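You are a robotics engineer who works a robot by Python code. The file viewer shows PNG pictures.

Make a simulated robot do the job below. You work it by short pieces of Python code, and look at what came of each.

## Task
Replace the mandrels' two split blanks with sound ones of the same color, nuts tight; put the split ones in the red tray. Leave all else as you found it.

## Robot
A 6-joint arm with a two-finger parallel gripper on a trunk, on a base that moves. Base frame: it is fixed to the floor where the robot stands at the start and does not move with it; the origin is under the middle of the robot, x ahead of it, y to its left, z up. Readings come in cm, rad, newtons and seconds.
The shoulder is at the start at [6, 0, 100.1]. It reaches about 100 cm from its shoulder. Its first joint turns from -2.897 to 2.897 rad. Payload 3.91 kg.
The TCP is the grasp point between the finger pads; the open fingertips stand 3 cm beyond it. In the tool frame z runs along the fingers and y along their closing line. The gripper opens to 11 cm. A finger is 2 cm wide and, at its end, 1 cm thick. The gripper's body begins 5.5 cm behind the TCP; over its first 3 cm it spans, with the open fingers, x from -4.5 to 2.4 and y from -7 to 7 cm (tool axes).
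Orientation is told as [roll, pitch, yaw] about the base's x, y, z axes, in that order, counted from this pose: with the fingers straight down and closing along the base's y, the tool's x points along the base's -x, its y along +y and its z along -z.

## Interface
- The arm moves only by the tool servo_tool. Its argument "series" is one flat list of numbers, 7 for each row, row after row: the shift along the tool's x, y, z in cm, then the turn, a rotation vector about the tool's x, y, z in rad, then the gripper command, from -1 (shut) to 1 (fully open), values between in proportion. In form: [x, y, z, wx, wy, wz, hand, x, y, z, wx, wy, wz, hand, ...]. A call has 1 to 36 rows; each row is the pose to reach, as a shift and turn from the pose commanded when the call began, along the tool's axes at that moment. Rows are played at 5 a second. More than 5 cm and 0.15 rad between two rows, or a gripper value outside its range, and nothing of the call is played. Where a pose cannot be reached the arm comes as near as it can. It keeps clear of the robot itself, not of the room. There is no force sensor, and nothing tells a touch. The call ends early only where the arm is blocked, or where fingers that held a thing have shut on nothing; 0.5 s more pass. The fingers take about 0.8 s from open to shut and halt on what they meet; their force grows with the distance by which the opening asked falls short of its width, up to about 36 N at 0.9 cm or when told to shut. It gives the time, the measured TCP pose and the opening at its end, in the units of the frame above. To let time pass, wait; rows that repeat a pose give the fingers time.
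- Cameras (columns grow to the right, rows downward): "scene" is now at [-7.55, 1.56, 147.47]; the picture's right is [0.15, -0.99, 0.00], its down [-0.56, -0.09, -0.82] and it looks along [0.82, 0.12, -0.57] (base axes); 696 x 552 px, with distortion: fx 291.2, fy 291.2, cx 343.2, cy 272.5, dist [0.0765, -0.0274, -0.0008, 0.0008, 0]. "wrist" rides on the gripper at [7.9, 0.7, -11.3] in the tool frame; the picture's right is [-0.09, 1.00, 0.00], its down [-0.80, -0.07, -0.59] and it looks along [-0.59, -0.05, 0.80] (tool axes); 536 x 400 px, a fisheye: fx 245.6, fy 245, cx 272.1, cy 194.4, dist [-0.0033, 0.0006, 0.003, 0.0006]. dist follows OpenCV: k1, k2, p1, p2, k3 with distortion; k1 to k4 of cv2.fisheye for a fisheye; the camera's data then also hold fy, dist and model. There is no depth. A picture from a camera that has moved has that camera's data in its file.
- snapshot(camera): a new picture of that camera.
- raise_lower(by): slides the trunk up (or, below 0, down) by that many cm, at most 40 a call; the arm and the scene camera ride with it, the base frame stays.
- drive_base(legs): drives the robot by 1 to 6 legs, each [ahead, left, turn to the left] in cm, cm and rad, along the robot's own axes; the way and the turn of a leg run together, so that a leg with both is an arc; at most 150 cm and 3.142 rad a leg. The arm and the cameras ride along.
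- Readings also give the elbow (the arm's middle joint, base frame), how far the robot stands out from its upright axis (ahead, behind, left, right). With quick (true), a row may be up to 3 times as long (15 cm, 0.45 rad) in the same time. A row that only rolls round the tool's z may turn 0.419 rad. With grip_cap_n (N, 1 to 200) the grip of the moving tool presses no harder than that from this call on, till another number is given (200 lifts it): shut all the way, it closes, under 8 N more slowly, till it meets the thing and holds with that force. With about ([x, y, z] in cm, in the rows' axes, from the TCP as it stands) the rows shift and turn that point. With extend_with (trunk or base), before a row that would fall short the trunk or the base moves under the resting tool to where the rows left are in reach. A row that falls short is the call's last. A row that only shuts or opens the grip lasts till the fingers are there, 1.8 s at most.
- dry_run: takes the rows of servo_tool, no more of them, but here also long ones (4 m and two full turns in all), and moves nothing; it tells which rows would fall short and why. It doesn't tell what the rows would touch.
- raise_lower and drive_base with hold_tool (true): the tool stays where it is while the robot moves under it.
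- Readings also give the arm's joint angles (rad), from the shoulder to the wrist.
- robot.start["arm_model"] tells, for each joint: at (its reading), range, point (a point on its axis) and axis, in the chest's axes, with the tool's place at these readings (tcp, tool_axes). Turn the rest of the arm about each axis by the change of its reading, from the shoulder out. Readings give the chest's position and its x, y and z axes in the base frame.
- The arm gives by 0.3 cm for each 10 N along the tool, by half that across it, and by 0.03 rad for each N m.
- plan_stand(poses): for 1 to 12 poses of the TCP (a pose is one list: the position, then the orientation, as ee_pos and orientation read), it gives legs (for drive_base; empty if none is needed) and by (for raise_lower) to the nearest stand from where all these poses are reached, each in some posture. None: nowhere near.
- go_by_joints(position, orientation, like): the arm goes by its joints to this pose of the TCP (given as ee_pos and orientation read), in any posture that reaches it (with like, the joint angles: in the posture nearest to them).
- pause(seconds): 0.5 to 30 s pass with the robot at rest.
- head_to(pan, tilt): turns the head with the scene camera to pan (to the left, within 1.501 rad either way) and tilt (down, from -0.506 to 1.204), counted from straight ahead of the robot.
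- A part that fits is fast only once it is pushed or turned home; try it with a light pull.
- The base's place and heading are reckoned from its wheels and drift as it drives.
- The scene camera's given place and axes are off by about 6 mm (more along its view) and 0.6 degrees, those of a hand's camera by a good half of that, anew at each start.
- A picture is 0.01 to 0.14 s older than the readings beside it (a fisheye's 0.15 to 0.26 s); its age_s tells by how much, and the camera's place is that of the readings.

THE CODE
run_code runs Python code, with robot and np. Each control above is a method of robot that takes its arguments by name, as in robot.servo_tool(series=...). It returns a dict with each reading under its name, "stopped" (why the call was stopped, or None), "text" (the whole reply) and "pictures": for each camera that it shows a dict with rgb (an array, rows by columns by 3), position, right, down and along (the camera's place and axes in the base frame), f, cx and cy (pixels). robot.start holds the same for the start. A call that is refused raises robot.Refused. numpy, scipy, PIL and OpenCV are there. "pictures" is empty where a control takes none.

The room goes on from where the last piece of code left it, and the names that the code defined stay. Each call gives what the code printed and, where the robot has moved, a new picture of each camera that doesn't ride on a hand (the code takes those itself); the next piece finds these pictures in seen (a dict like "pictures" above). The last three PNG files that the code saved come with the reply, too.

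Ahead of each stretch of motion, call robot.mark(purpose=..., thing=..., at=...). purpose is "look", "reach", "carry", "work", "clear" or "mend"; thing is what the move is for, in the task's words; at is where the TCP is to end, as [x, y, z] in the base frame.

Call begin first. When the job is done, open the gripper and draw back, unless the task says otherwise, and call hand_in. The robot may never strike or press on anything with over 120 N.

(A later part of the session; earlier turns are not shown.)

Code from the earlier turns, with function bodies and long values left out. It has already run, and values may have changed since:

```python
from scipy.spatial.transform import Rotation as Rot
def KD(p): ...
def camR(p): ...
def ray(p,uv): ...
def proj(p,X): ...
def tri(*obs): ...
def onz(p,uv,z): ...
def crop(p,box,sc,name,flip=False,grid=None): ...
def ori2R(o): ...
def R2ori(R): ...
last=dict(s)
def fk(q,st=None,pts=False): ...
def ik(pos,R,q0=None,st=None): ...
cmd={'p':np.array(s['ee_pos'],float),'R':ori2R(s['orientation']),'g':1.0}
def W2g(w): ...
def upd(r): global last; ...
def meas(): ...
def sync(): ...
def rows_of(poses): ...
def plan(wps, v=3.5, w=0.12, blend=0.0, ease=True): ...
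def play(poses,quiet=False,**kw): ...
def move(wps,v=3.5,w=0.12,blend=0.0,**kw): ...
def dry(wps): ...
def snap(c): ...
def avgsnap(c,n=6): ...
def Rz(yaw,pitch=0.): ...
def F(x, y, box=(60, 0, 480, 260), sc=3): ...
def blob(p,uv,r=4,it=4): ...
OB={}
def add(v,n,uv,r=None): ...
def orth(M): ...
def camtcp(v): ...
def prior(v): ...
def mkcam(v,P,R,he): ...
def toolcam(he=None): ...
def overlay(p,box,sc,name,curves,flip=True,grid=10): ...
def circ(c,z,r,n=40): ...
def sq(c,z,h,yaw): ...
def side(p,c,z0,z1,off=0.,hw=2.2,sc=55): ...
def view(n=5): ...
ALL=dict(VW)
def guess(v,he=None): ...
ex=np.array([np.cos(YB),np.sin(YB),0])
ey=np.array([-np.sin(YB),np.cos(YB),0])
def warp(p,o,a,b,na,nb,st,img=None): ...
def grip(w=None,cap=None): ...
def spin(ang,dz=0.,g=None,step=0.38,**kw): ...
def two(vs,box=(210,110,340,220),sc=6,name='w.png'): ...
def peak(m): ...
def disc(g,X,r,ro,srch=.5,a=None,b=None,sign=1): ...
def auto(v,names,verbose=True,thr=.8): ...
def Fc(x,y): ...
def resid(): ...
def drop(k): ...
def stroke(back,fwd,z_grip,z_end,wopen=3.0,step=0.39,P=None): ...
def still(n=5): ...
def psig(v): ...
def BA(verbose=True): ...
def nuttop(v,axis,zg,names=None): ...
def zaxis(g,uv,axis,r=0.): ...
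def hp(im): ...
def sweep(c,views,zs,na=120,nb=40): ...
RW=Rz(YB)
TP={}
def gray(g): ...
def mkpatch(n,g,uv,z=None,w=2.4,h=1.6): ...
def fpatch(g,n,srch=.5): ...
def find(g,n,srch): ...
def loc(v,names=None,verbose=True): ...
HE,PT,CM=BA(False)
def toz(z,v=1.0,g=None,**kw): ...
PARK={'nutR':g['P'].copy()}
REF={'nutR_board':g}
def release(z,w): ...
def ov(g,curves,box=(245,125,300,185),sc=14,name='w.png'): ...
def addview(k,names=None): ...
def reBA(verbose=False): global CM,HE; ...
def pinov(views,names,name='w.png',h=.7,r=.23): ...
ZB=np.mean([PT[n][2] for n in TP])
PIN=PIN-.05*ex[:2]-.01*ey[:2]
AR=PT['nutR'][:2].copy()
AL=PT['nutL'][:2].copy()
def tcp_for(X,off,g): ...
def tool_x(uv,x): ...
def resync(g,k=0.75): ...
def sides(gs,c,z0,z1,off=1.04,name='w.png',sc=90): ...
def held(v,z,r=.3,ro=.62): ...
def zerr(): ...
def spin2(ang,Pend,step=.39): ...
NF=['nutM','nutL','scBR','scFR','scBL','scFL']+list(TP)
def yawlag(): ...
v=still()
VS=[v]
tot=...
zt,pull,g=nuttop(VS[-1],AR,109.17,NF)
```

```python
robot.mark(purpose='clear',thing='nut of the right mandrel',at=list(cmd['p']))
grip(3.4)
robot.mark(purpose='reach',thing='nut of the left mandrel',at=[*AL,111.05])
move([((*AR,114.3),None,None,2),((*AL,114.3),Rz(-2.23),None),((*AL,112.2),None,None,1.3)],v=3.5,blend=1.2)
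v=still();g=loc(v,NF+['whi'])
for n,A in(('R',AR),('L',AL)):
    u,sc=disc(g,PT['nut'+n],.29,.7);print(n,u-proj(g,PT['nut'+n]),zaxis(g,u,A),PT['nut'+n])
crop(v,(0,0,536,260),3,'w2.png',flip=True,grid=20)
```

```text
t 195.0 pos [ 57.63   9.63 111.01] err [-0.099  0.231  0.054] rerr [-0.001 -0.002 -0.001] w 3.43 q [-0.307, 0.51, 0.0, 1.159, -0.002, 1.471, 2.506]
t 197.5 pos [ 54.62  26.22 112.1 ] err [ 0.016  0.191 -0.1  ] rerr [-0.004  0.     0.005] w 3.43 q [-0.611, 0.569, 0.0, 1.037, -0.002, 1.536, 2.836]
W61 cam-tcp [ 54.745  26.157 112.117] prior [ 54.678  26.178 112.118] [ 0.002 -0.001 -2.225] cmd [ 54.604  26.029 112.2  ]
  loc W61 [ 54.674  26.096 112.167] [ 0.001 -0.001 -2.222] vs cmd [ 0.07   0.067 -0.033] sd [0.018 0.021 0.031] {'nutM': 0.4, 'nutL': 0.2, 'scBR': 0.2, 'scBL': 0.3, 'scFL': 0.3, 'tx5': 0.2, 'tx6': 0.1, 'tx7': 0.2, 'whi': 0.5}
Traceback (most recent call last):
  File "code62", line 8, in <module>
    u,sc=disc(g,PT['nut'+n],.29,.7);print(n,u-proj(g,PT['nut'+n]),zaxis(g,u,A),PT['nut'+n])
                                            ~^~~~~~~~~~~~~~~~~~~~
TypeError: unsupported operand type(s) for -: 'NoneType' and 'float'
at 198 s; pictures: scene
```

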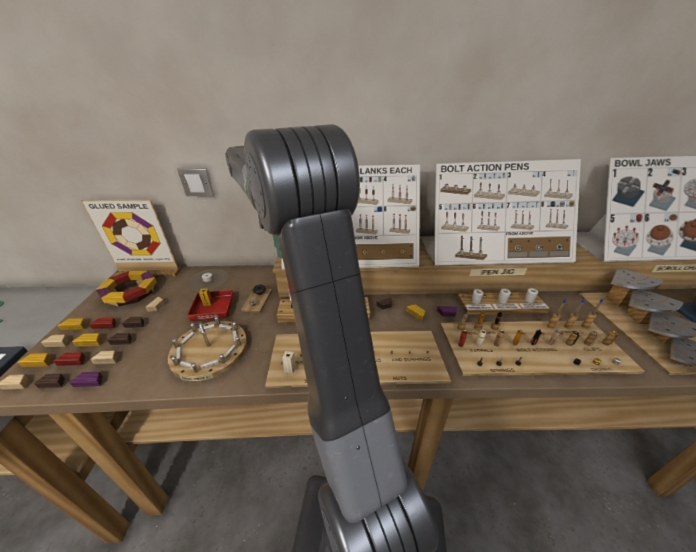

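```python
crop(v,(0,0,536,260),3,'w2.png',flip=True,grid=20)
addview('W61',NF+['whi']);addview('W49',NF);reBA();print({n:PT[n] for n in PT if n[:2] in('nu','sc','wh')});g=CM['W61'];print(g['P'])
```

```text
rms 0.3759584079463829 he [ 0.012 -0.002  0.029  0.002 -0.005 -0.001] sd [0.039 0.032 0.219 0.001 0.001 0.002]
{'nutL': array([ 54.597,  26.059, 109.122]), 'nutM': array([ 56.152,  17.716, 109.131]), 'scBL': array([56.121, 30.275, 91.424]), 'scFL': array([51.734, 29.469, 91.442]), 'scFR': array([56.292,  5.129, 91.406]), 'whi': array([34.381, 21.51 , 94.427]), 'nutR': array([ 57.728,   9.38 , 109.183]), 'scBR': array([60.627,  5.942, 91.418])}
[ 54.658  26.119 112.14 ]
at 198 s; pictures: w2.png
```

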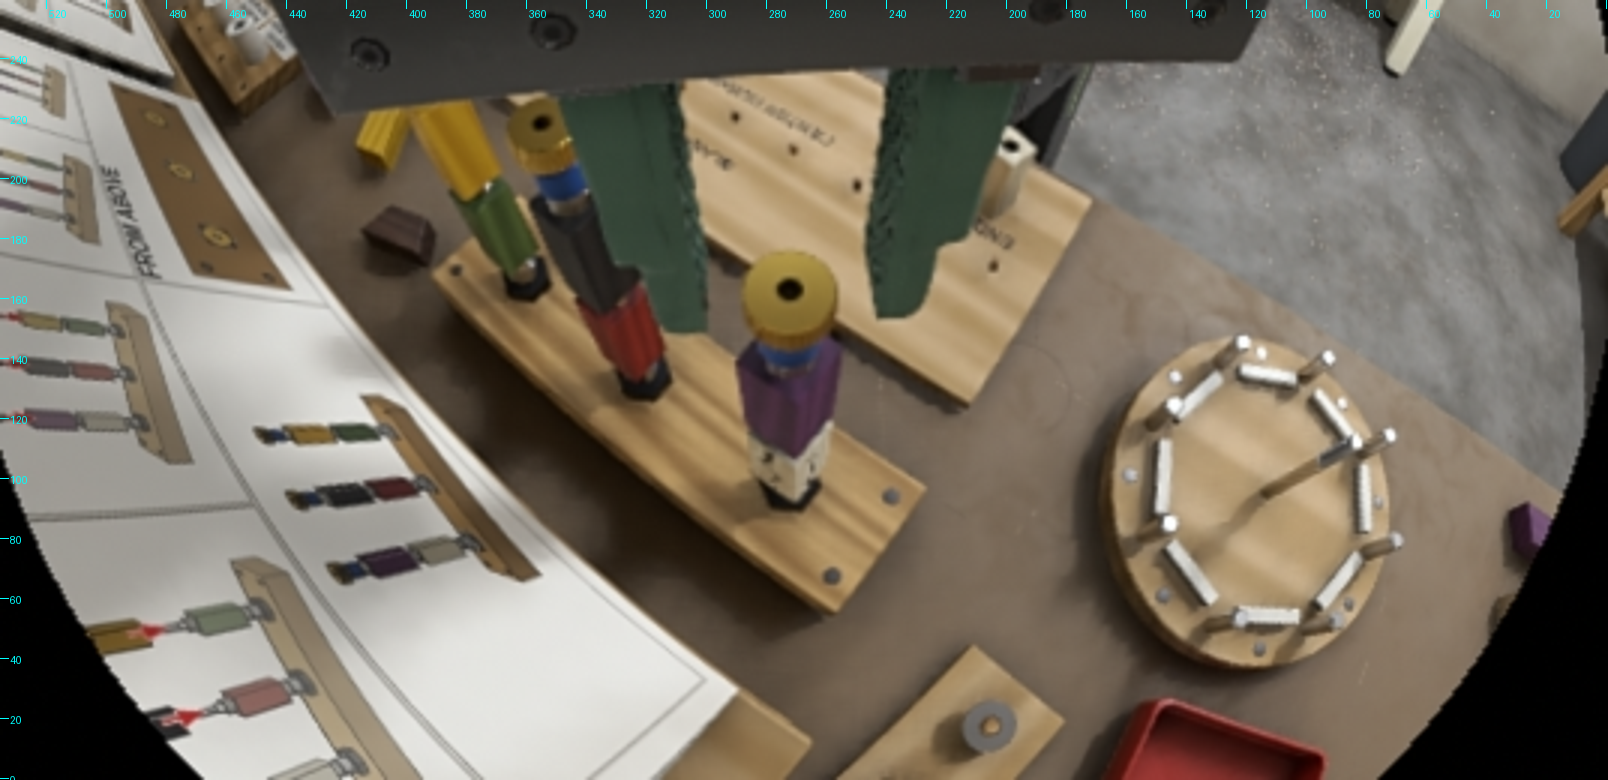

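```python
AL=PT['nutL'][:2].copy();AR=PT['nutR'][:2].copy()
resync(g)
move([((*AL,111.05),None,W2g(3.0))],v=.8)
grip()
v=view();REF['nutL0']=v
NF=['nutM','nutR','scBR','scFR','scBL','scFL','whi']+list(TP)
z0L,_,g=nuttop(v,AL,109.13,NF)
robot.mark(purpose='work',thing='nut of the left mandrel',at=[*AL,111.9])
spin2(5.62,cmd['p']+[0,0,.12])
v=view(3);zt,pull,g=nuttop(v,AL,109.25,NF);REF['nutL1']=v
for i in range(3):
    zp=zt
    stroke(-5.62,5.62,zt+1.95,zt+1.95+.13)
    v=view(3);zt,pull,g=nuttop(v,AL,zt+.11,NF)
    if not .05<zt-zp<.2: break
crop(v,(0,0,536,260),3,'w2.png',flip=True,grid=20)
```

```text
t 199.0 pos [ 54.58  26.01 111.24] err [-0.017 -0.049  0.19 ] rerr [-0.004  0.001 -0.005] w 3.11 q [-0.611, 0.571, 0.0, 1.061, -0.002, 1.51, 2.845]
t 199.8 pos [ 54.53  25.96 111.24] err [-0.067 -0.099  0.19 ] rerr [-0.004  0.001 -0.004] w 2.07 q [-0.613, 0.571, 0.0, 1.063, -0.003, 1.51, 2.845]
W62 cam-tcp [ 54.669  25.919 110.947] prior [ 54.6    25.94  111.093] [ 0.002 -0.004 -2.233] cmd [ 54.597  26.059 111.05 ]
  nut top [ 54.594  26.062 109.103] tcp [ 54.54   26.015 111.085] pull -0.035 uv [272.559 168.654]
t 203.4 pos [ 54.65  26.08 111.35] err [0.053 0.021 0.18 ] rerr [-0.     0.001 -0.001] w 2.07 q [-0.611, 0.567, 0.0, 1.063, 0.0, 1.508, -2.779]
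W63 cam-tcp [ 54.401  26.235 111.259] prior [ 54.526  26.157 111.304] [ 0.    -0.    -2.893] cmd [ 54.597  26.059 111.17 ]
  nut top [ 54.591  26.093 109.253] tcp [ 54.523  26.083 111.254] pull -0.084 uv [272.517 168.64 ]
t 211.4 pos [ 54.53  26.01 111.37] err [-0.067 -0.049  0.037] rerr [-0.003  0.001 -0.003] w 2.05 q [-0.613, 0.567, 0.0, 1.061, -0.002, 1.515, -2.775]
W64 cam-tcp [ 54.425  25.968 111.161] prior [ 54.478  25.989 111.266] [ 0.004 -0.003 -2.896] cmd [ 54.597  26.059 111.333]
  nut top [ 54.595  26.075 109.365] tcp [ 54.456  26.068 111.325] pull 0.007 uv [272.512 167.954]
t 220.0 pos [ 54.66  26.1  111.5 ] err [0.063 0.041 0.055] rerr [ 0.    -0.004  0.006] w 1.98 q [-0.613, 0.567, 0.0, 1.059, -0.003, 1.513, -2.782]
W65 cam-tcp [ 54.597  26.023 111.518] prior [ 54.629  26.061 111.509] [ 0.002  0.004 -2.887] cmd [ 54.597  26.059 111.445]
  nut top [ 54.594  26.078 109.469] tcp [ 54.551  26.082 111.446] pull -0.001 uv [272.627 169.272]
t 228.1 pos [ 54.71  26.14 111.69] err [0.113 0.081 0.141] rerr [-0.    -0.002  0.004] w 1.98 q [-0.613, 0.565, 0.0, 1.056, -0.003, 1.517, -2.78]
W66 cam-tcp [ 54.617  26.078 111.533] prior [ 54.663  26.109 111.611] [ 0.001  0.003 -2.888] cmd [ 54.597  26.059 111.549]
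  nut top [ 54.595  26.076 109.603] tcp [ 54.552  26.085 111.596] pull -0.047 uv [272.671 169.148]
at 228 s; pictures: scene, w2.png
```

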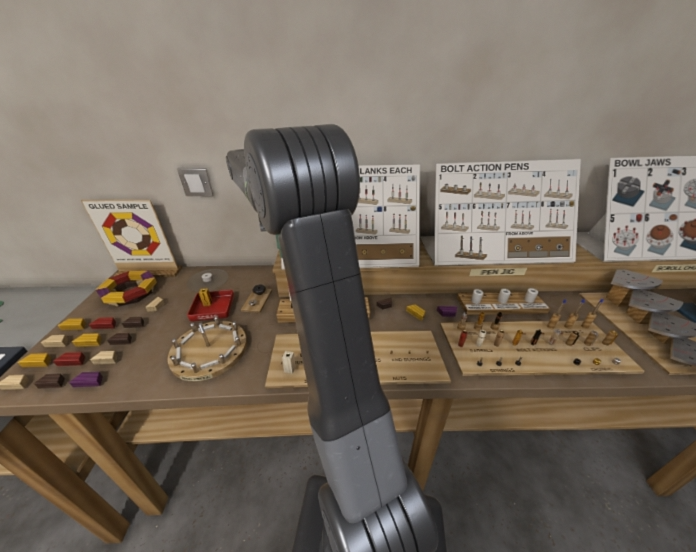

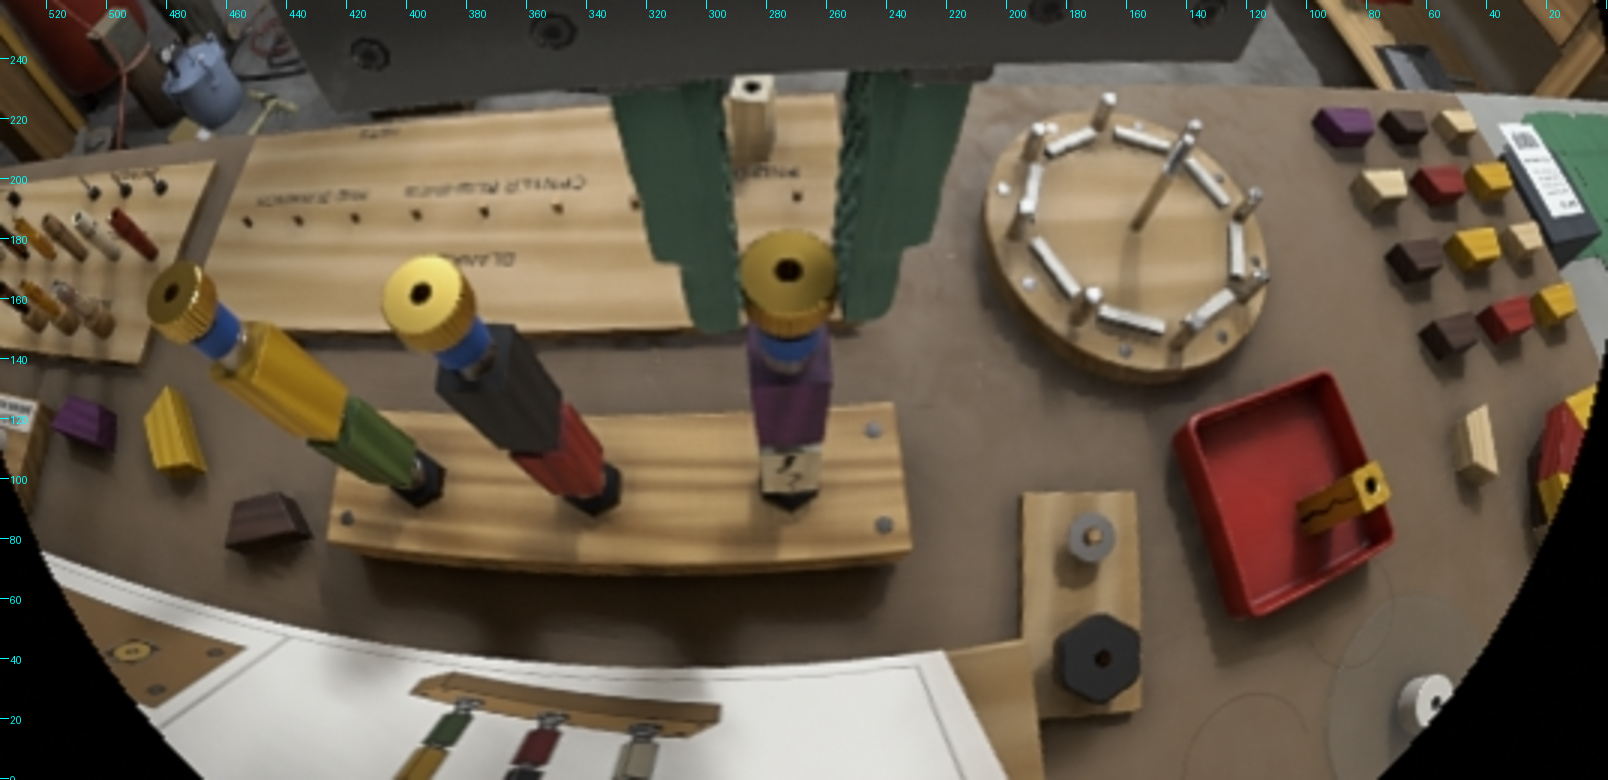

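```python
zp=zt
stroke(-5.62,3.3,zt+1.95,zt+1.95+.38)
v=still();zt,pull,g=nuttop(v,AL,zt+.3,NF);g=loc(v,NF);print(zt-zp)
crop(v,(0,0,536,260),3,'w2.png',flip=True,grid=20)
```

```text
t 234.7 pos [ 54.57  26.13 112.09] err [-0.027  0.071  0.157] rerr [-0.003  0.003 -0.002] w 1.98 q [-0.613, 0.567, 0.0, 1.042, 0.0, 1.532, -0.457]
W67 cam-tcp [ 54.776  26.236 111.921] prior [ 54.673  26.183 111.995] [0.001 0.004 1.067] cmd [ 54.597  26.059 111.933]
  nut top [ 54.554  26.088 110.174] tcp [ 54.641  26.192 111.959] pull -0.025 uv [272.725 169.631]
  loc W67 [ 54.641  26.192 111.959] [0.001 0.004 1.067] vs cmd [0.044 0.132 0.025] sd [0.026 0.016 0.047] {'nutM': 0.0, 'scFL': 0.1}
0.5708040384841553
at 235 s; pictures: scene, w2.png
```

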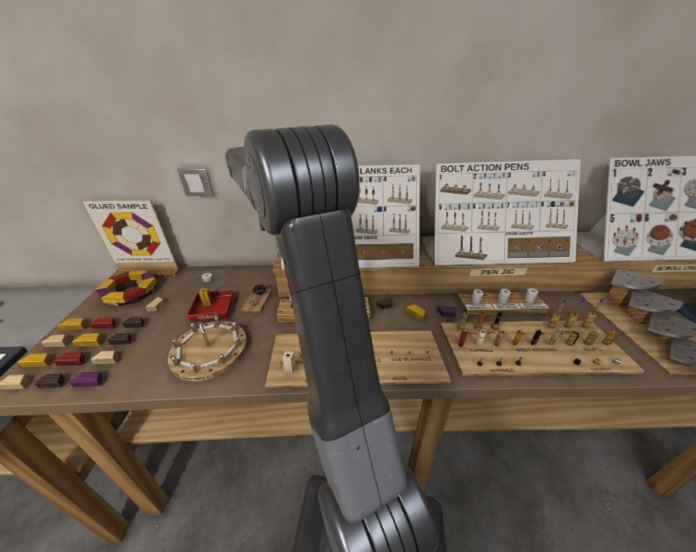

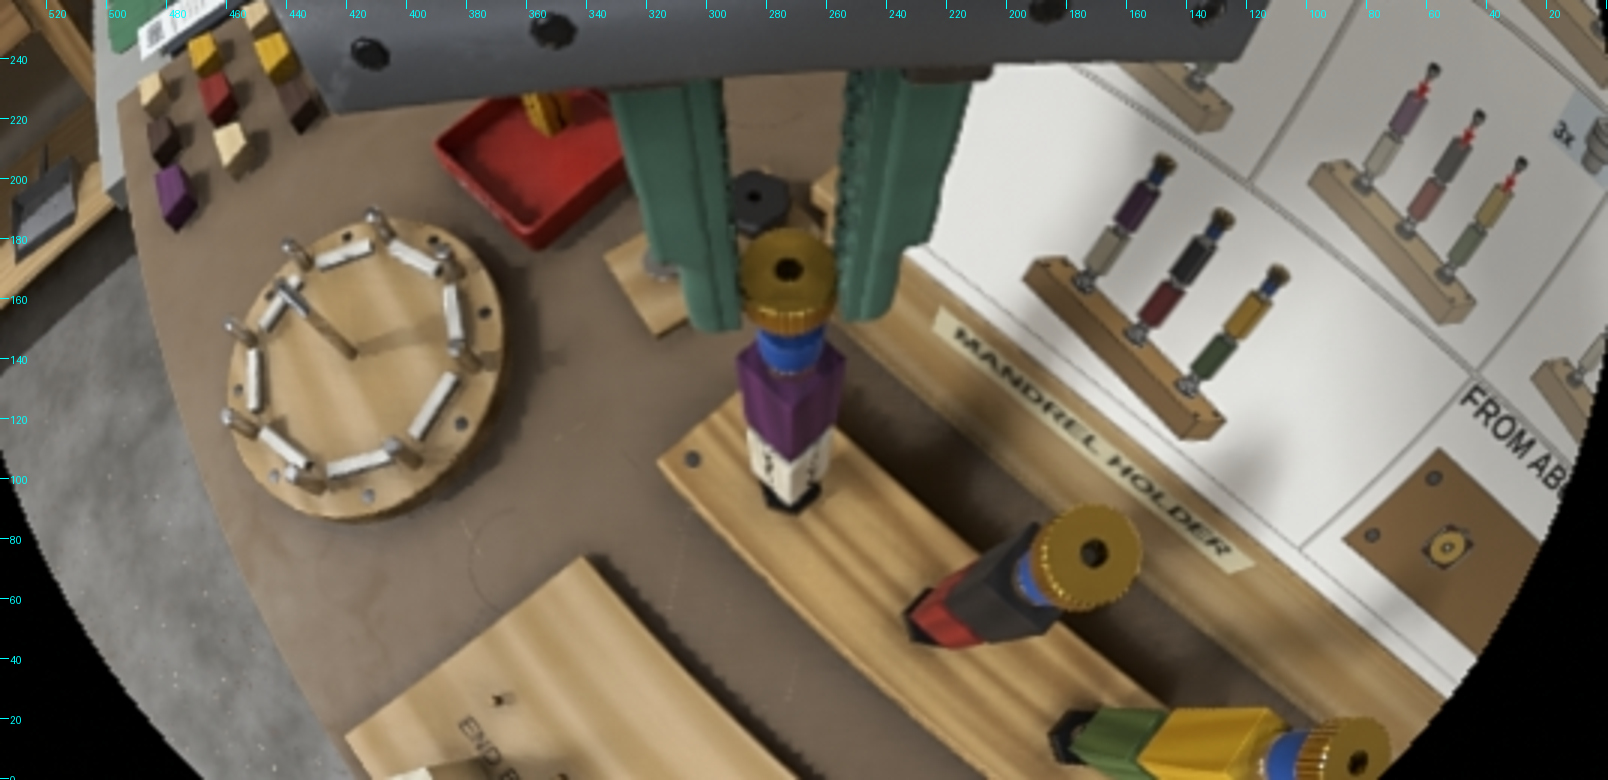

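```python
FIX=NF
NL=PIN[6]-5*ex[:2]
robot.mark(purpose='carry',thing='nut of the left mandrel',at=[*NL,92.7])
move([((*cmd['p'][:2],114.6),None,None,1.5),((46,19,113.5),Rz(.8),None),((*NL,101),RW,None),((*NL,93.6),None,None,2.5)],v=4.3,blend=1.3)
v=still();g=loc(v)
resync(g);toz(92.62,.7)
v=still();g=loc(v);REF['nutL_board']=g
two([v],box=(210,110,340,220));print(held(v,2.0,.29,.7))
```

```text
t 239.3 pos [38.04 -3.68 93.63] err [ 0.026 -0.069  0.03 ] rerr [ 0.004 -0.001  0.001] w 1.98 q [-0.087, 0.319, 0.0, 2.007, 0.003, 0.813, -0.099]
W68 cam-tcp [38.137 -3.57  93.624] prior [38.089 -3.625 93.627] [ 0.003 -0.001  0.184] cmd [38.014 -3.611 93.6  ]
  loc W68 [38.129 -3.679 93.567] [ 0.002 -0.001  0.183] vs cmd [ 0.115 -0.068 -0.033] sd [0.017 0.014 0.022] {'tx0': 0.1, 'tx4': 0.0, 'tx5': 0.1, 'tx6': 0.1, 'tx7': 0.1, 'tx8': 0.0, 'tx9': 0.0, 'ty2': 0.1, 'tz0': 0.1, 'tz1': 0.0, 'tz2': 0.0, 'tz3': 0.0}
t 240.7 pos [38.06 -3.58 92.69] err [-0.04   0.082  0.07 ] rerr [ 0.004 -0.001  0.001] w 1.98 q [-0.089, 0.342, 0.0, 2.016, 0.003, 0.782, -0.096]
W69 cam-tcp [38.268 -3.496 92.679] prior [38.159 -3.538 92.7  ] [ 0.003 -0.002  0.184] cmd [38.1   -3.662 92.62 ]
  loc W69 [38.187 -3.609 92.653] [ 0.003 -0.002  0.183] vs cmd [0.087 0.053 0.033] sd [0.016 0.013 0.021] {'tx0': 0.1, 'tx4': 0.0, 'tx5': 0.0, 'tx6': 0.0, 'tx7': 0.1, 'tx8': 0.0, 'tx9': 0.0, 'ty2': 0.0, 'tz0': 0.0, 'tz1': 0.0, 'tz2': 0.0, 'tz3': 0.1}
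(array([-0.006,  0.018,  2.   ]), np.float32(0.95680285))
at 241 s; pictures: scene, w.png
```

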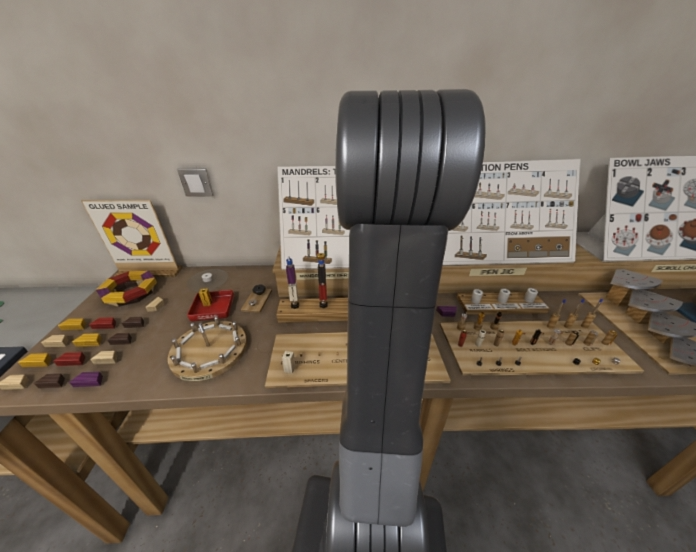

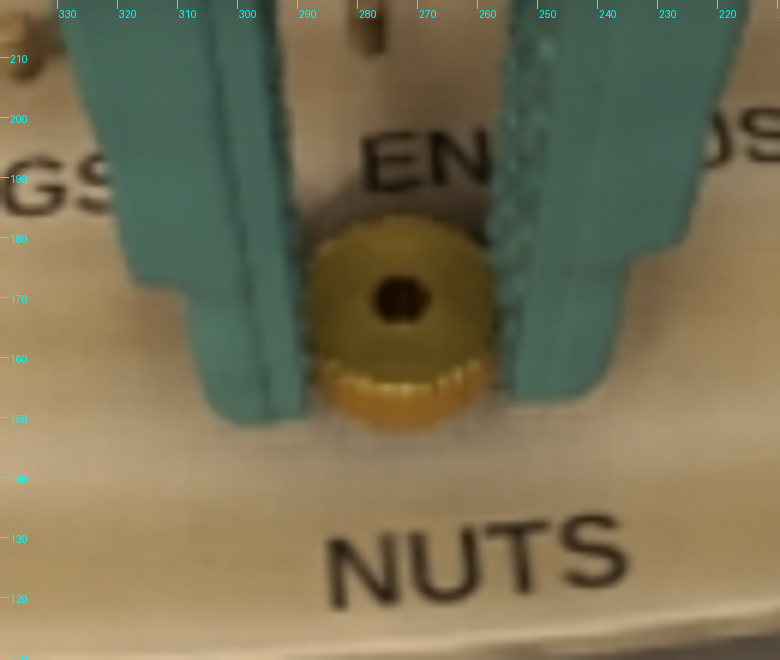

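```python
PARK['nutL']=g['P'].copy()
robot.mark(purpose='clear',thing='nut of the left mandrel',at=list(g['P']))
grip(3.3)
robot.mark(purpose='reach',thing='spacer of the left mandrel',at=[*AL,109.6])
move([((*cmd['p'][:2],98),None,None,2.5),((47,20,113.5),None,None),((*AL,114),None,W2g(2.8)),((*AL,110.8),None,None,2)],v=4.3,blend=1.5)
v=still();g=loc(v);g0=g
resync(g)
move([((*AL,109.6),None,W2g(2.5))],v=1.0)
grip(cap=22)
va_=view();ga=loc(va_);REF['spL_rod']=ga
assert 1.4<last['width']<1.65
SL=PIN[2]-5*ex[:2]-1*ey[:2]
zpl=ZB+.02+(ga['P'][2]-106.44)
robot.mark(purpose='carry',thing='spacer of the left mandrel',at=[*SL,zpl])
cmd['p'][2]=ga['P'][2]
move([((*AL,113.3),None,None,1.5),((48,22,112),None,None),((*SL,101),None,None),((*SL,zpl+.9),None,None,2.5)],v=4.3,blend=1.2)
v=still();g=loc(v)
resync(g);toz(zpl-.08,.7)
v=still();g=loc(v);PARK['spL']=g['P'].copy();REF['spL_board']=g
two([g0,va_,v],box=(235,110,310,200),sc=7)
```

```text
t 242.0 pos [38.11 -3.57 92.79] err [0.01  0.092 0.17 ] rerr [ 0.004 -0.001  0.001] w 3.28 q [-0.089, 0.342, 0.0, 2.018, 0.003, 0.78, -0.098]
t 246.0 pos [ 54.64  26.28 110.92] err [0.043 0.221 0.12 ] rerr [ 0.001 -0.002  0.001] w 2.8 q [-0.613, 0.571, 0.0, 1.07, 0.0, 1.497, 0.429]
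W70 cam-tcp [ 54.674  26.277 110.919] prior [ 54.657  26.273 110.915] [ 0.001 -0.001  0.184] cmd [ 54.597  26.059 110.8  ]
  loc W70 [ 54.617  26.17  110.859] [-0.    -0.001  0.184] vs cmd [0.02  0.111 0.059] sd [0.025 0.023 0.024] {'nutM': 0.3, 'nutR': 0.5, 'scFR': 0.3, 'scBL': 0.1, 'scFL': 0.2}
t 247.5 pos [ 54.56  26.03 109.62] err [-0.037 -0.029  0.02 ] rerr [0.001 0.    0.001] w 2.48 q [-0.611, 0.576, 0.0, 1.096, 0.0, 1.468, 0.428]
t 248.6 pos [ 54.58  26.12 109.73] err [-0.017  0.061  0.13 ] rerr [-0.004  0.005  0.002] w 1.5 q [-0.611, 0.578, 0.0, 1.094, 0.0, 1.473, 0.428]
W71 cam-tcp [ 54.656  26.062 109.626] prior [ 54.618  26.091 109.678] [-0.003  0.006  0.184] cmd [ 54.597  26.059 109.6  ]
  loc W71 [ 54.547  26.042 109.636] [-0.004  0.003  0.184] vs cmd [-0.05  -0.018  0.036] sd [0.03  0.025 0.023] {'nutM': 0.2, 'nutR': 0.5, 'scFR': 0.3, 'scBL': 0.1, 'scFL': 0.1}
t 252.2 pos [34.89 13.63 93.27] err [ 0.049  0.171 -0.119] rerr [-0.002 -0.     0.001] w 1.5 q [-0.646, 0.319, 0.0, 2.019, -0.002, 0.803, 0.464]
W72 cam-tcp [34.905 13.553 93.239] prior [34.892 13.586 93.254] [-0.003  0.001  0.183] cmd [34.841 13.459 93.389]
  loc W72 [34.957 13.529 93.276] [-0.003  0.001  0.182] vs cmd [ 0.116  0.069 -0.112] sd [0.011 0.011 0.015] {'whi': 0.0, 'tx0': 0.0, 'tx3': 0.1, 'tx4': 0.0, 'tx5': 0.0, 'tx6': 0.1, 'tx9': 0.0, 'ty0': 0.1, 'ty2': 0.1, 'tz0': 0.1, 'tz2': 0.0, 'tz3': 0.1}
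t 253.5 pos [34.85 13.51 92.47] err [-0.078 -0.001  0.061] rerr [-0.002  0.002  0.001] w 1.5 q [-0.644, 0.339, 0.0, 2.03, -0.002, 0.773, 0.464]
W73 cam-tcp [34.956 13.474 92.532] prior [34.898 13.492 92.516] [-0.003 -0.001  0.183] cmd [34.928 13.511 92.409]
  loc W73 [34.915 13.476 92.49 ] [-0.003 -0.     0.182] vs cmd [-0.013 -0.035  0.081] sd [0.01  0.01  0.014] {'whi': 0.0, 'tx0': 0.0, 'tx1': 0.0, 'tx3': 0.0, 'tx4': 0.0, 'tx5': 0.1, 'tx6': 0.1, 'tx9': 0.0, 'ty0': 0.0, 'ty2': 0.1, 'tz0': 0.1, 'tz2': 0.0, 'tz3': 0.1}
at 254 s; pictures: scene, w.png
```

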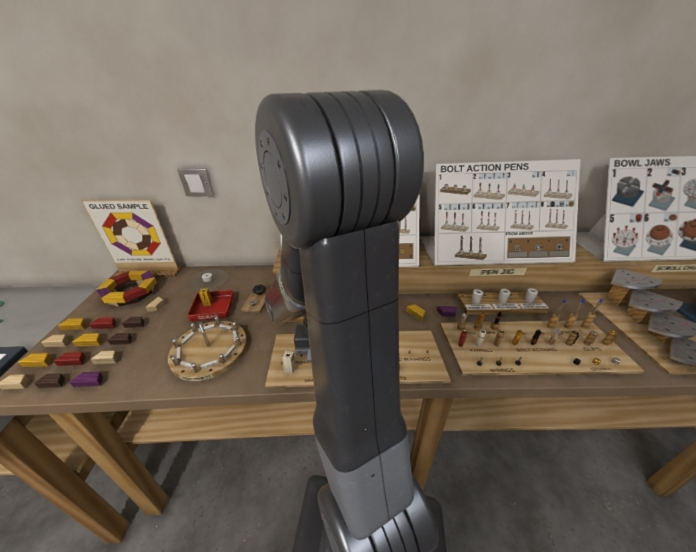

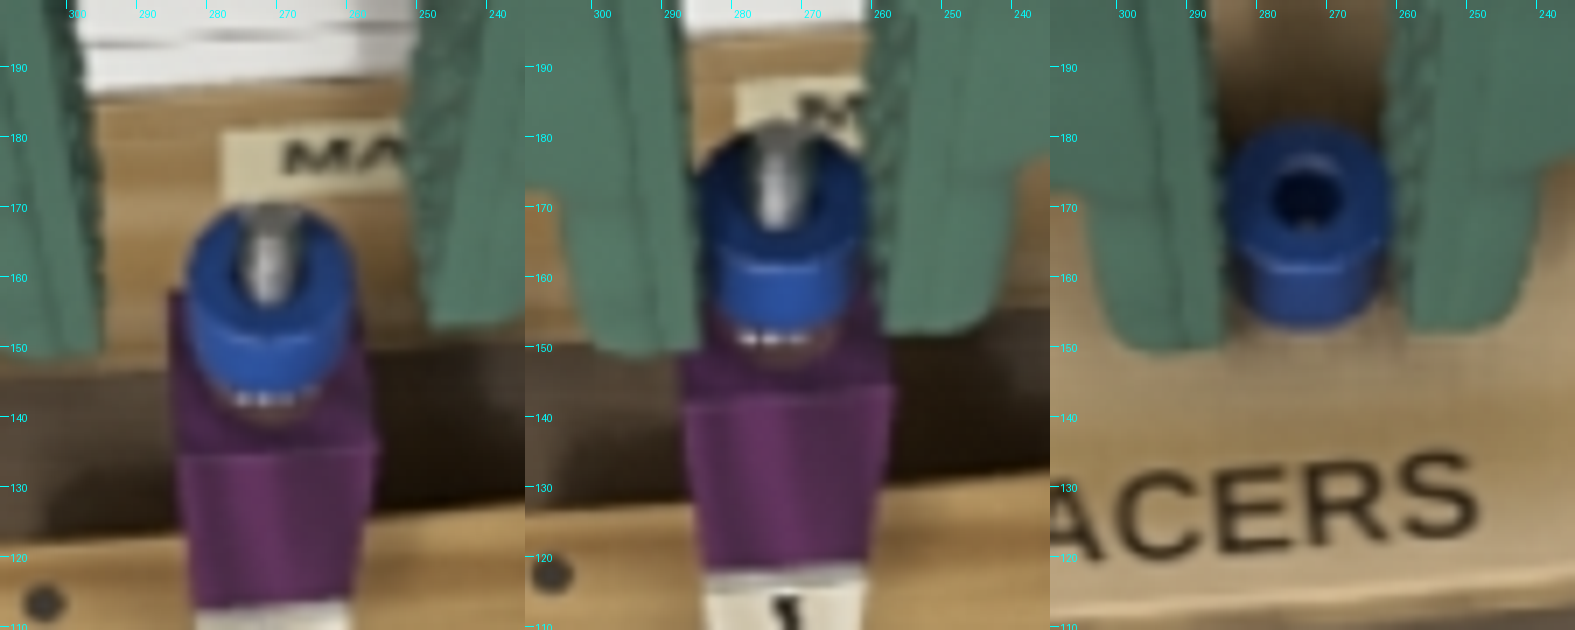

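```python
PT['nutS']=PT['nutR'].copy();OB['nutS']={}
FIX=NF=['nutM','nutS','scBR','scFR','scBL','scFL','whi']+list(TP)
for k in('W70','W66','W63','W72'): addview(k)
reBA();print({n:PT[n] for n in PT if n[:2] in('nu','sc','wh')})
AL=PT['nutL'][:2].copy();AR=PT['nutR'][:2].copy()
robot.mark(purpose='clear',thing='spacer of the left mandrel',at=list(g['P']))
grip(2.7)
robot.mark(purpose='reach',thing='end bushing of the left mandrel',at=[*AL,108.75])
move([((*cmd['p'][:2],100),None,None,2.5),((48,22,113.3),None,None),((*AL,113.7),None,W2g(2.5)),((*AL,109.8),None,None,2)],v=4.3,blend=1.5)
v=still();g=loc(v);g0=g
resync(g)
move([((*AL,108.73),None,W2g(2.2))],v=1.0)
grip()
va_=view();ga=loc(va_);REF['buL_rod']=ga
assert 1.25<last['width']<1.45
robot.mark(purpose='carry',thing='end bushing of the left mandrel',at=[*PIN[2],93.1])
cmd['p'][2]=ga['P'][2]
move([((*AL,114),None,None,1.5),((48,21.5,112.5),None,None),((*PIN[2],103),None,None),((*PIN[2],95.3),None,None,2.5)],v=4.3,blend=1.2)
v=still();g=loc(v)
two([g0,va_,v],box=(235,110,310,200),sc=7)
pinov([g],[1,2,3],name='w2.png',h=.8,r=.25)
```

```text
rms 0.4300343239748681 he [ 0.039 -0.003  0.003  0.003 -0.005 -0.001] sd [0.032 0.029 0.218 0.001 0.001 0.001]
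{'nutL': array([ 54.602,  26.093, 109.139]), 'nutM': array([ 56.16 ,  17.734, 109.149]), 'scBL': array([56.118, 30.331, 91.402]), 'scFL': array([51.749, 29.51 , 91.409]), 'scFR': array([56.297,  5.133, 91.418]), 'whi': array([34.344, 21.541, 94.431]), 'nutR': array([ 57.738,   9.383, 109.198]), 'scBR': array([60.637,  5.946, 91.416]), 'nutS': array([ 57.722,   9.341, 109.138])}
t 254.8 pos [34.88 13.56 92.47] err [-0.048  0.049  0.061] rerr [-0.002 -0.     0.001] w 2.69 q [-0.646, 0.34, 0.0, 2.03, -0.002, 0.773, 0.464]
t 258.8 pos [ 54.29  26.07 110.03] err [-0.312 -0.023  0.23 ] rerr [-0.004  0.001  0.001] w 2.69 q [-0.614, 0.571, 0.0, 1.096, -0.002, 1.477, 0.431]
W74 cam-tcp [ 54.35   26.085 109.769] prior [ 54.315  26.077 109.899] [-0.003  0.002  0.183] cmd [ 54.602  26.093 109.8  ]
  loc W74 [ 54.364  26.087 109.948] [-0.004  0.002  0.183] vs cmd [-0.238 -0.006  0.148] sd [0.022 0.019 0.02 ] {'nutM': 0.0, 'nutS': 0.1, 'scFR': 0.3, 'scBL': 0.1, 'scFL': 0.2, 'ty0': 0.3}
t 260.1 pos [ 54.47  26.02 108.72] err [-0.132 -0.073 -0.01 ] rerr [-0.003  0.001  0.001] w 2.28 q [-0.613, 0.581, 0.0, 1.114, -0.002, 1.449, 0.429]
t 261.2 pos [ 54.5   26.01 108.73] err [-0.102 -0.083  0.   ] rerr [0.006 0.001 0.001] w 1.29 q [-0.609, 0.579, 0.0, 1.117, 0.003, 1.442, 0.426]
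W75 cam-tcp [ 54.632  26.041 108.674] prior [ 54.566  26.025 108.702] [0.005 0.    0.184] cmd [ 54.602  26.093 108.73 ]
  loc W75 [ 54.562  26.055 108.7  ] [ 0.004 -0.002  0.184] vs cmd [-0.04  -0.038 -0.03 ] sd [0.026 0.023 0.02 ] {'nutM': 0.1, 'nutS': 0.2, 'scFR': 0.2, 'scBL': 0.1, 'scFL': 0.1}
t 265.0 pos [39.56 15.33 95.37] err [-0.016 -0.019  0.07 ] rerr [0.006 0.001 0.001] w 1.29 q [-0.604, 0.37, 0.0, 1.864, 0.005, 0.904, 0.419]
W76 cam-tcp [39.637 15.52  95.227] prior [39.598 15.43  95.304] [ 0.005 -0.001  0.183] cmd [39.576 15.349 95.3  ]
  loc W76 [39.605 15.333 95.306] [ 0.005 -0.001  0.183] vs cmd [ 0.029 -0.017  0.006] sd [0.009 0.011 0.019] {'whi': 0.1, 'tx0': 0.0, 'tx1': 0.1, 'tx3': 0.0, 'tx4': 0.1, 'tx5': 0.1, 'tx6': 0.1, 'tx7': 0.1, 'tx9': 0.1, 'ty0': 0.1, 'ty1': 0.1, 'ty2': 0.0, 'tz0': 0.2, 'tz1': 0.1, 'tz2': 0.1, 'tz3': 0.1}
at 265 s; pictures: scene, w.png, w2.png
```

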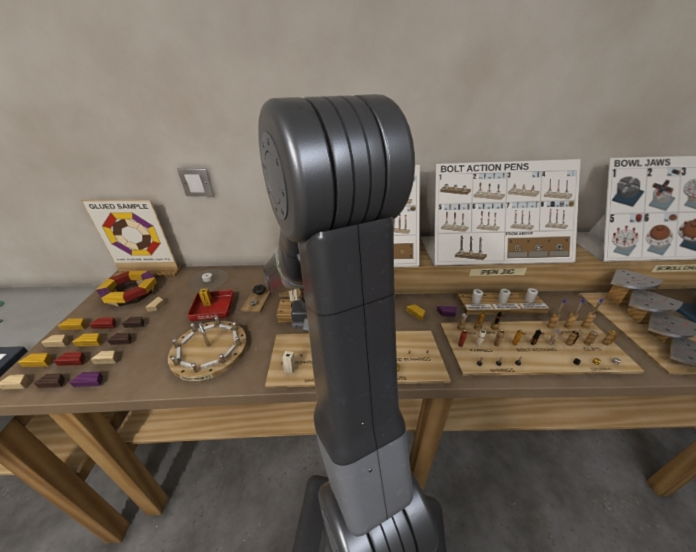

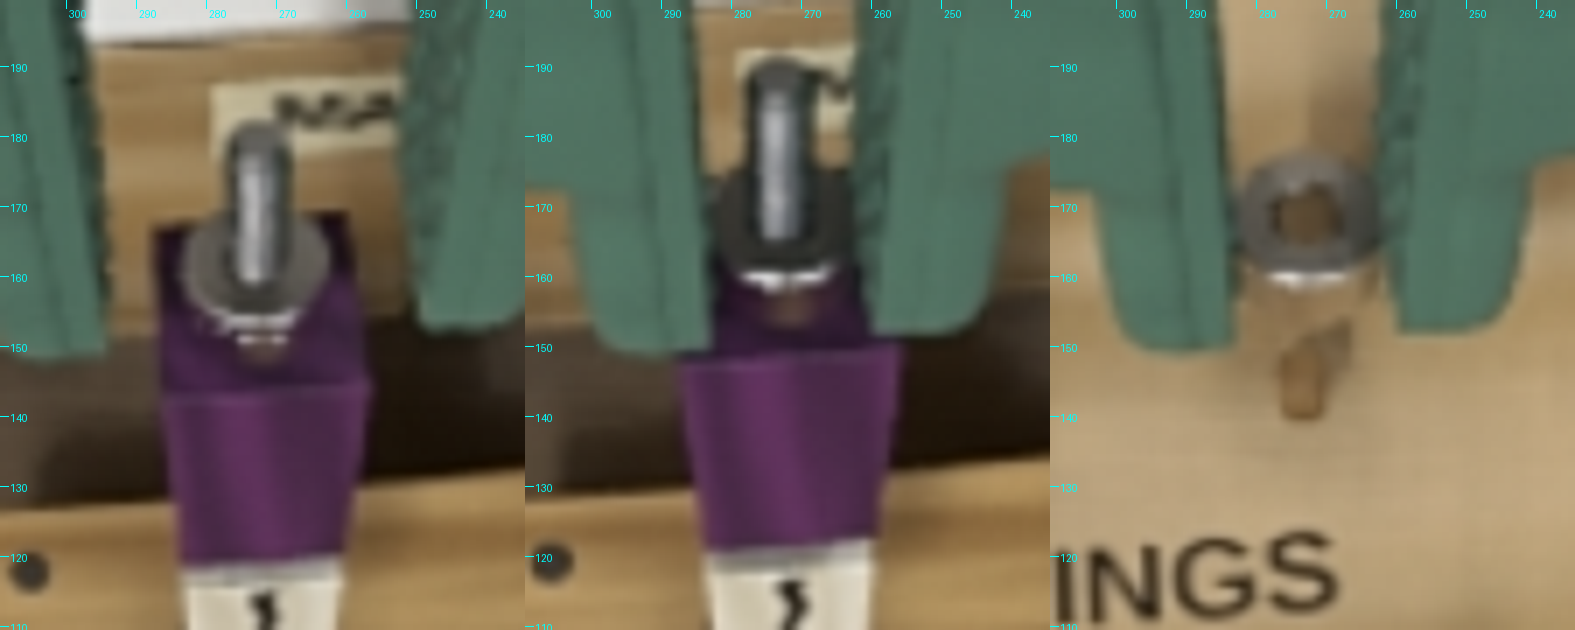

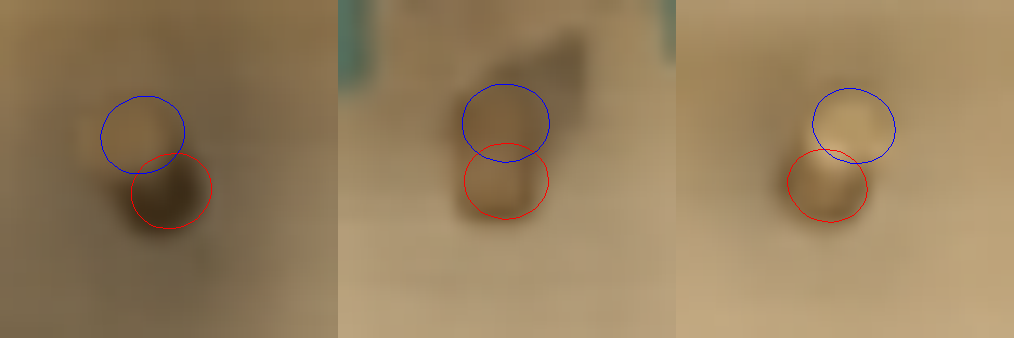

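```python
PIN[:3]+=.05*ey[:2]-.02*ex[:2];PIN[3:5]+=.03*ey[:2]-.02*ex[:2]
off=ga['R'].T@(np.array([*AL,104.92])-ga['P']);print(off);offB=off.copy()
resync(g);T=tcp_for([*PIN[2],0],off,g)[:2]
move([((*T,94.3),None,None,.9),((*T,93.0),None,None,.45)],blend=1)
v=still();g=loc(v);PARK['buL']=g['P'].copy();REF['buL_board']=g
two([v])
```

```text
[-0.041  0.014  3.78 ]
t 267.1 pos [39.47 15.32 92.97] err [-0.04  -0.036 -0.03 ] rerr [0.007 0.    0.001] w 1.29 q [-0.602, 0.415, 0.0, 1.892, 0.005, 0.831, 0.415]
W77 cam-tcp [39.625 15.259 92.99 ] prior [39.552 15.284 92.99 ] [ 0.006 -0.001  0.183] cmd [39.51  15.356 93.   ]
  loc W77 [39.533 15.305 92.983] [ 0.006 -0.001  0.183] vs cmd [ 0.023 -0.051 -0.017] sd [0.007 0.008 0.015] {'whi': 0.1, 'tx0': 0.1, 'tx1': 0.0, 'tx3': 0.0, 'tx4': 0.1, 'tx5': 0.1, 'tx6': 0.1, 'tx7': 0.1, 'tx9': 0.1, 'ty0': 0.1, 'ty1': 0.1, 'ty2': 0.1, 'tz0': 0.2, 'tz1': 0.1, 'tz2': 0.1, 'tz3': 0.1}
at 268 s; pictures: scene, w.png
```

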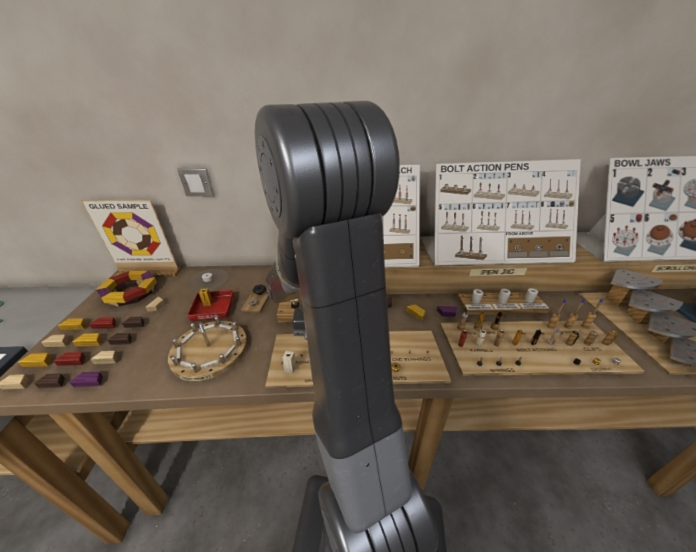

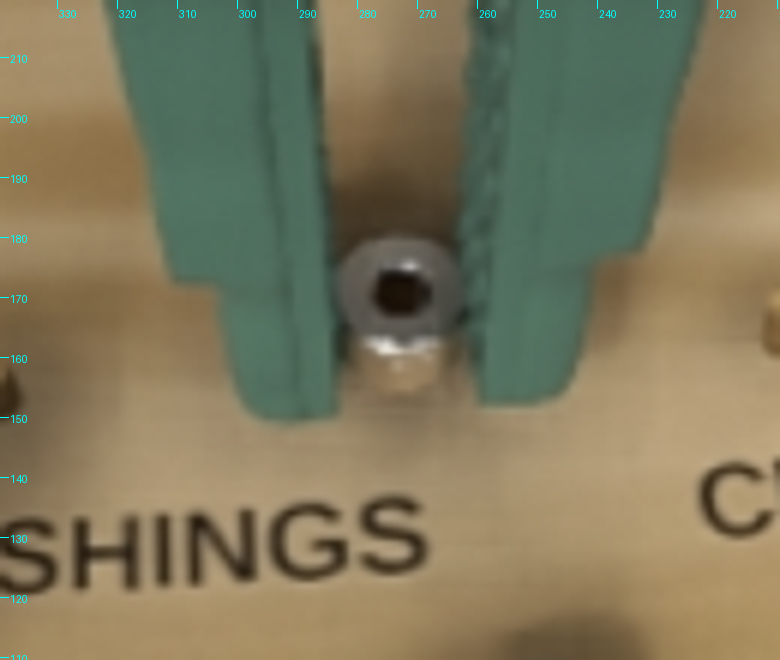

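```python
two([ALL['W76'],v,ALL['W26']],box=(255,140,291,185),sc=15,name='w2.png')
ov(g,[(circ(PIN[2],90.73,.71),'yellow'),(circ(PIN[2],89.95,.71),'cyan'),(circ(PIN[2],89.3,.42),'red')],box=(252,140,294,187),sc=17)
print(held(ALL['W76'],2.45),held(v,2.45))
```

```text
Traceback (most recent call last):
  File "code70", line 4, in <module>
    print(held(ALL['W76'],2.45),held(v,2.45))
          ~~~~^^^^^^^^^^^^^^^^^
  File "code52", line 12, in held
    u,sc=disc(t,np.array([0,0,z]),r,ro,.45,np.array([1.,0,0]),np.array([0,1.,0]));return onz(t,u,z),sc
                                                                                         ~~~^^^^^^^
  File "code2", line 36, in onz
    o,d=ray(p,uv); return o+d*(z-o[2])/d[2]
        ~~~^^^^^^
  File "code2", line 9, in ray
    K,D=KD(p); a=np.array(uv,float).reshape(1,1,2)
                 ~~~~~~~~~~~~~~~~~~~~~~~~~~^^^^^^^
ValueError: cannot reshape array of size 1 into shape (1,1,2)
at 268 s; pictures: w2.png, w.png
```

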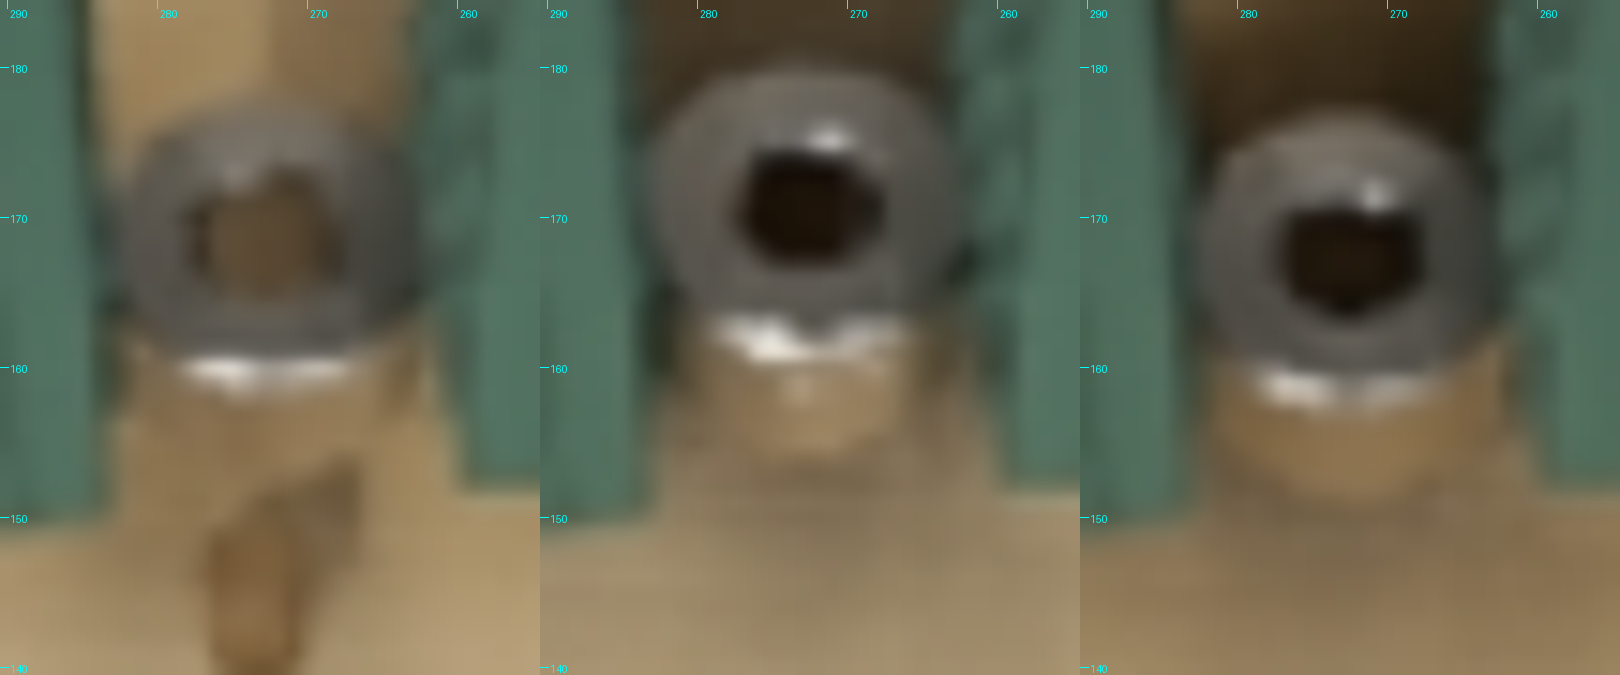

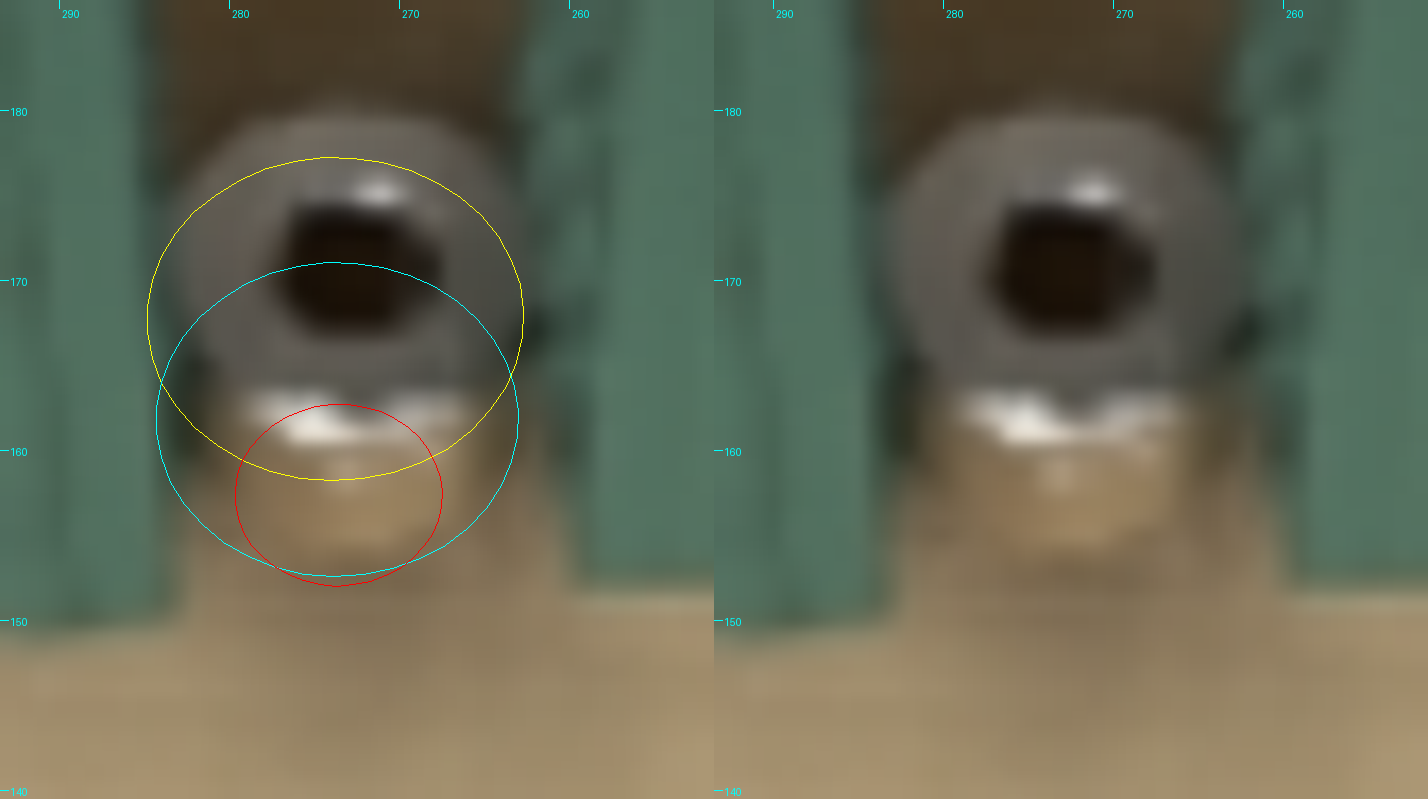

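```python
robot.mark(purpose='clear',thing='end bushing of the left mandrel',at=[*cmd['p'][:2],92.82])
release(92.82,2.5)
vp=v;v=still();g=loc(v);REF['buL_board']=g
ov(g,[(circ(PIN[2],90.73,.71),'yellow'),(circ(PIN[2],89.95,.71),'cyan'),(circ(PIN[2],89.3,.42),'red')],box=(252,140,294,187),sc=17)
```

```text
t 268.7 pos [39.44 15.26 92.82] err [-0.07  -0.096  0.   ] rerr [-0.001 -0.001  0.002] w 2.52 q [-0.606, 0.419, 0.0, 1.894, 0.0, 0.827, 0.422]
W78 cam-tcp [39.674 15.219 92.786] prior [39.557 15.245 92.803] [ 0.    -0.001  0.184] cmd [39.51  15.356 92.82 ]
  loc W78 [39.524 15.295 92.839] [-0.    -0.001  0.184] vs cmd [ 0.015 -0.061  0.019] sd [0.007 0.008 0.016] {'whi': 0.2, 'tx0': 0.0, 'tx1': 0.0, 'tx3': 0.0, 'tx4': 0.1, 'tx5': 0.1, 'tx6': 0.1, 'tx7': 0.0, 'tx9': 0.1, 'ty0': 0.1, 'ty1': 0.1, 'ty2': 0.1, 'tz0': 0.2, 'tz1': 0.1, 'tz2': 0.1, 'tz3': 0.1}
at 269 s; pictures: scene, w.png
```

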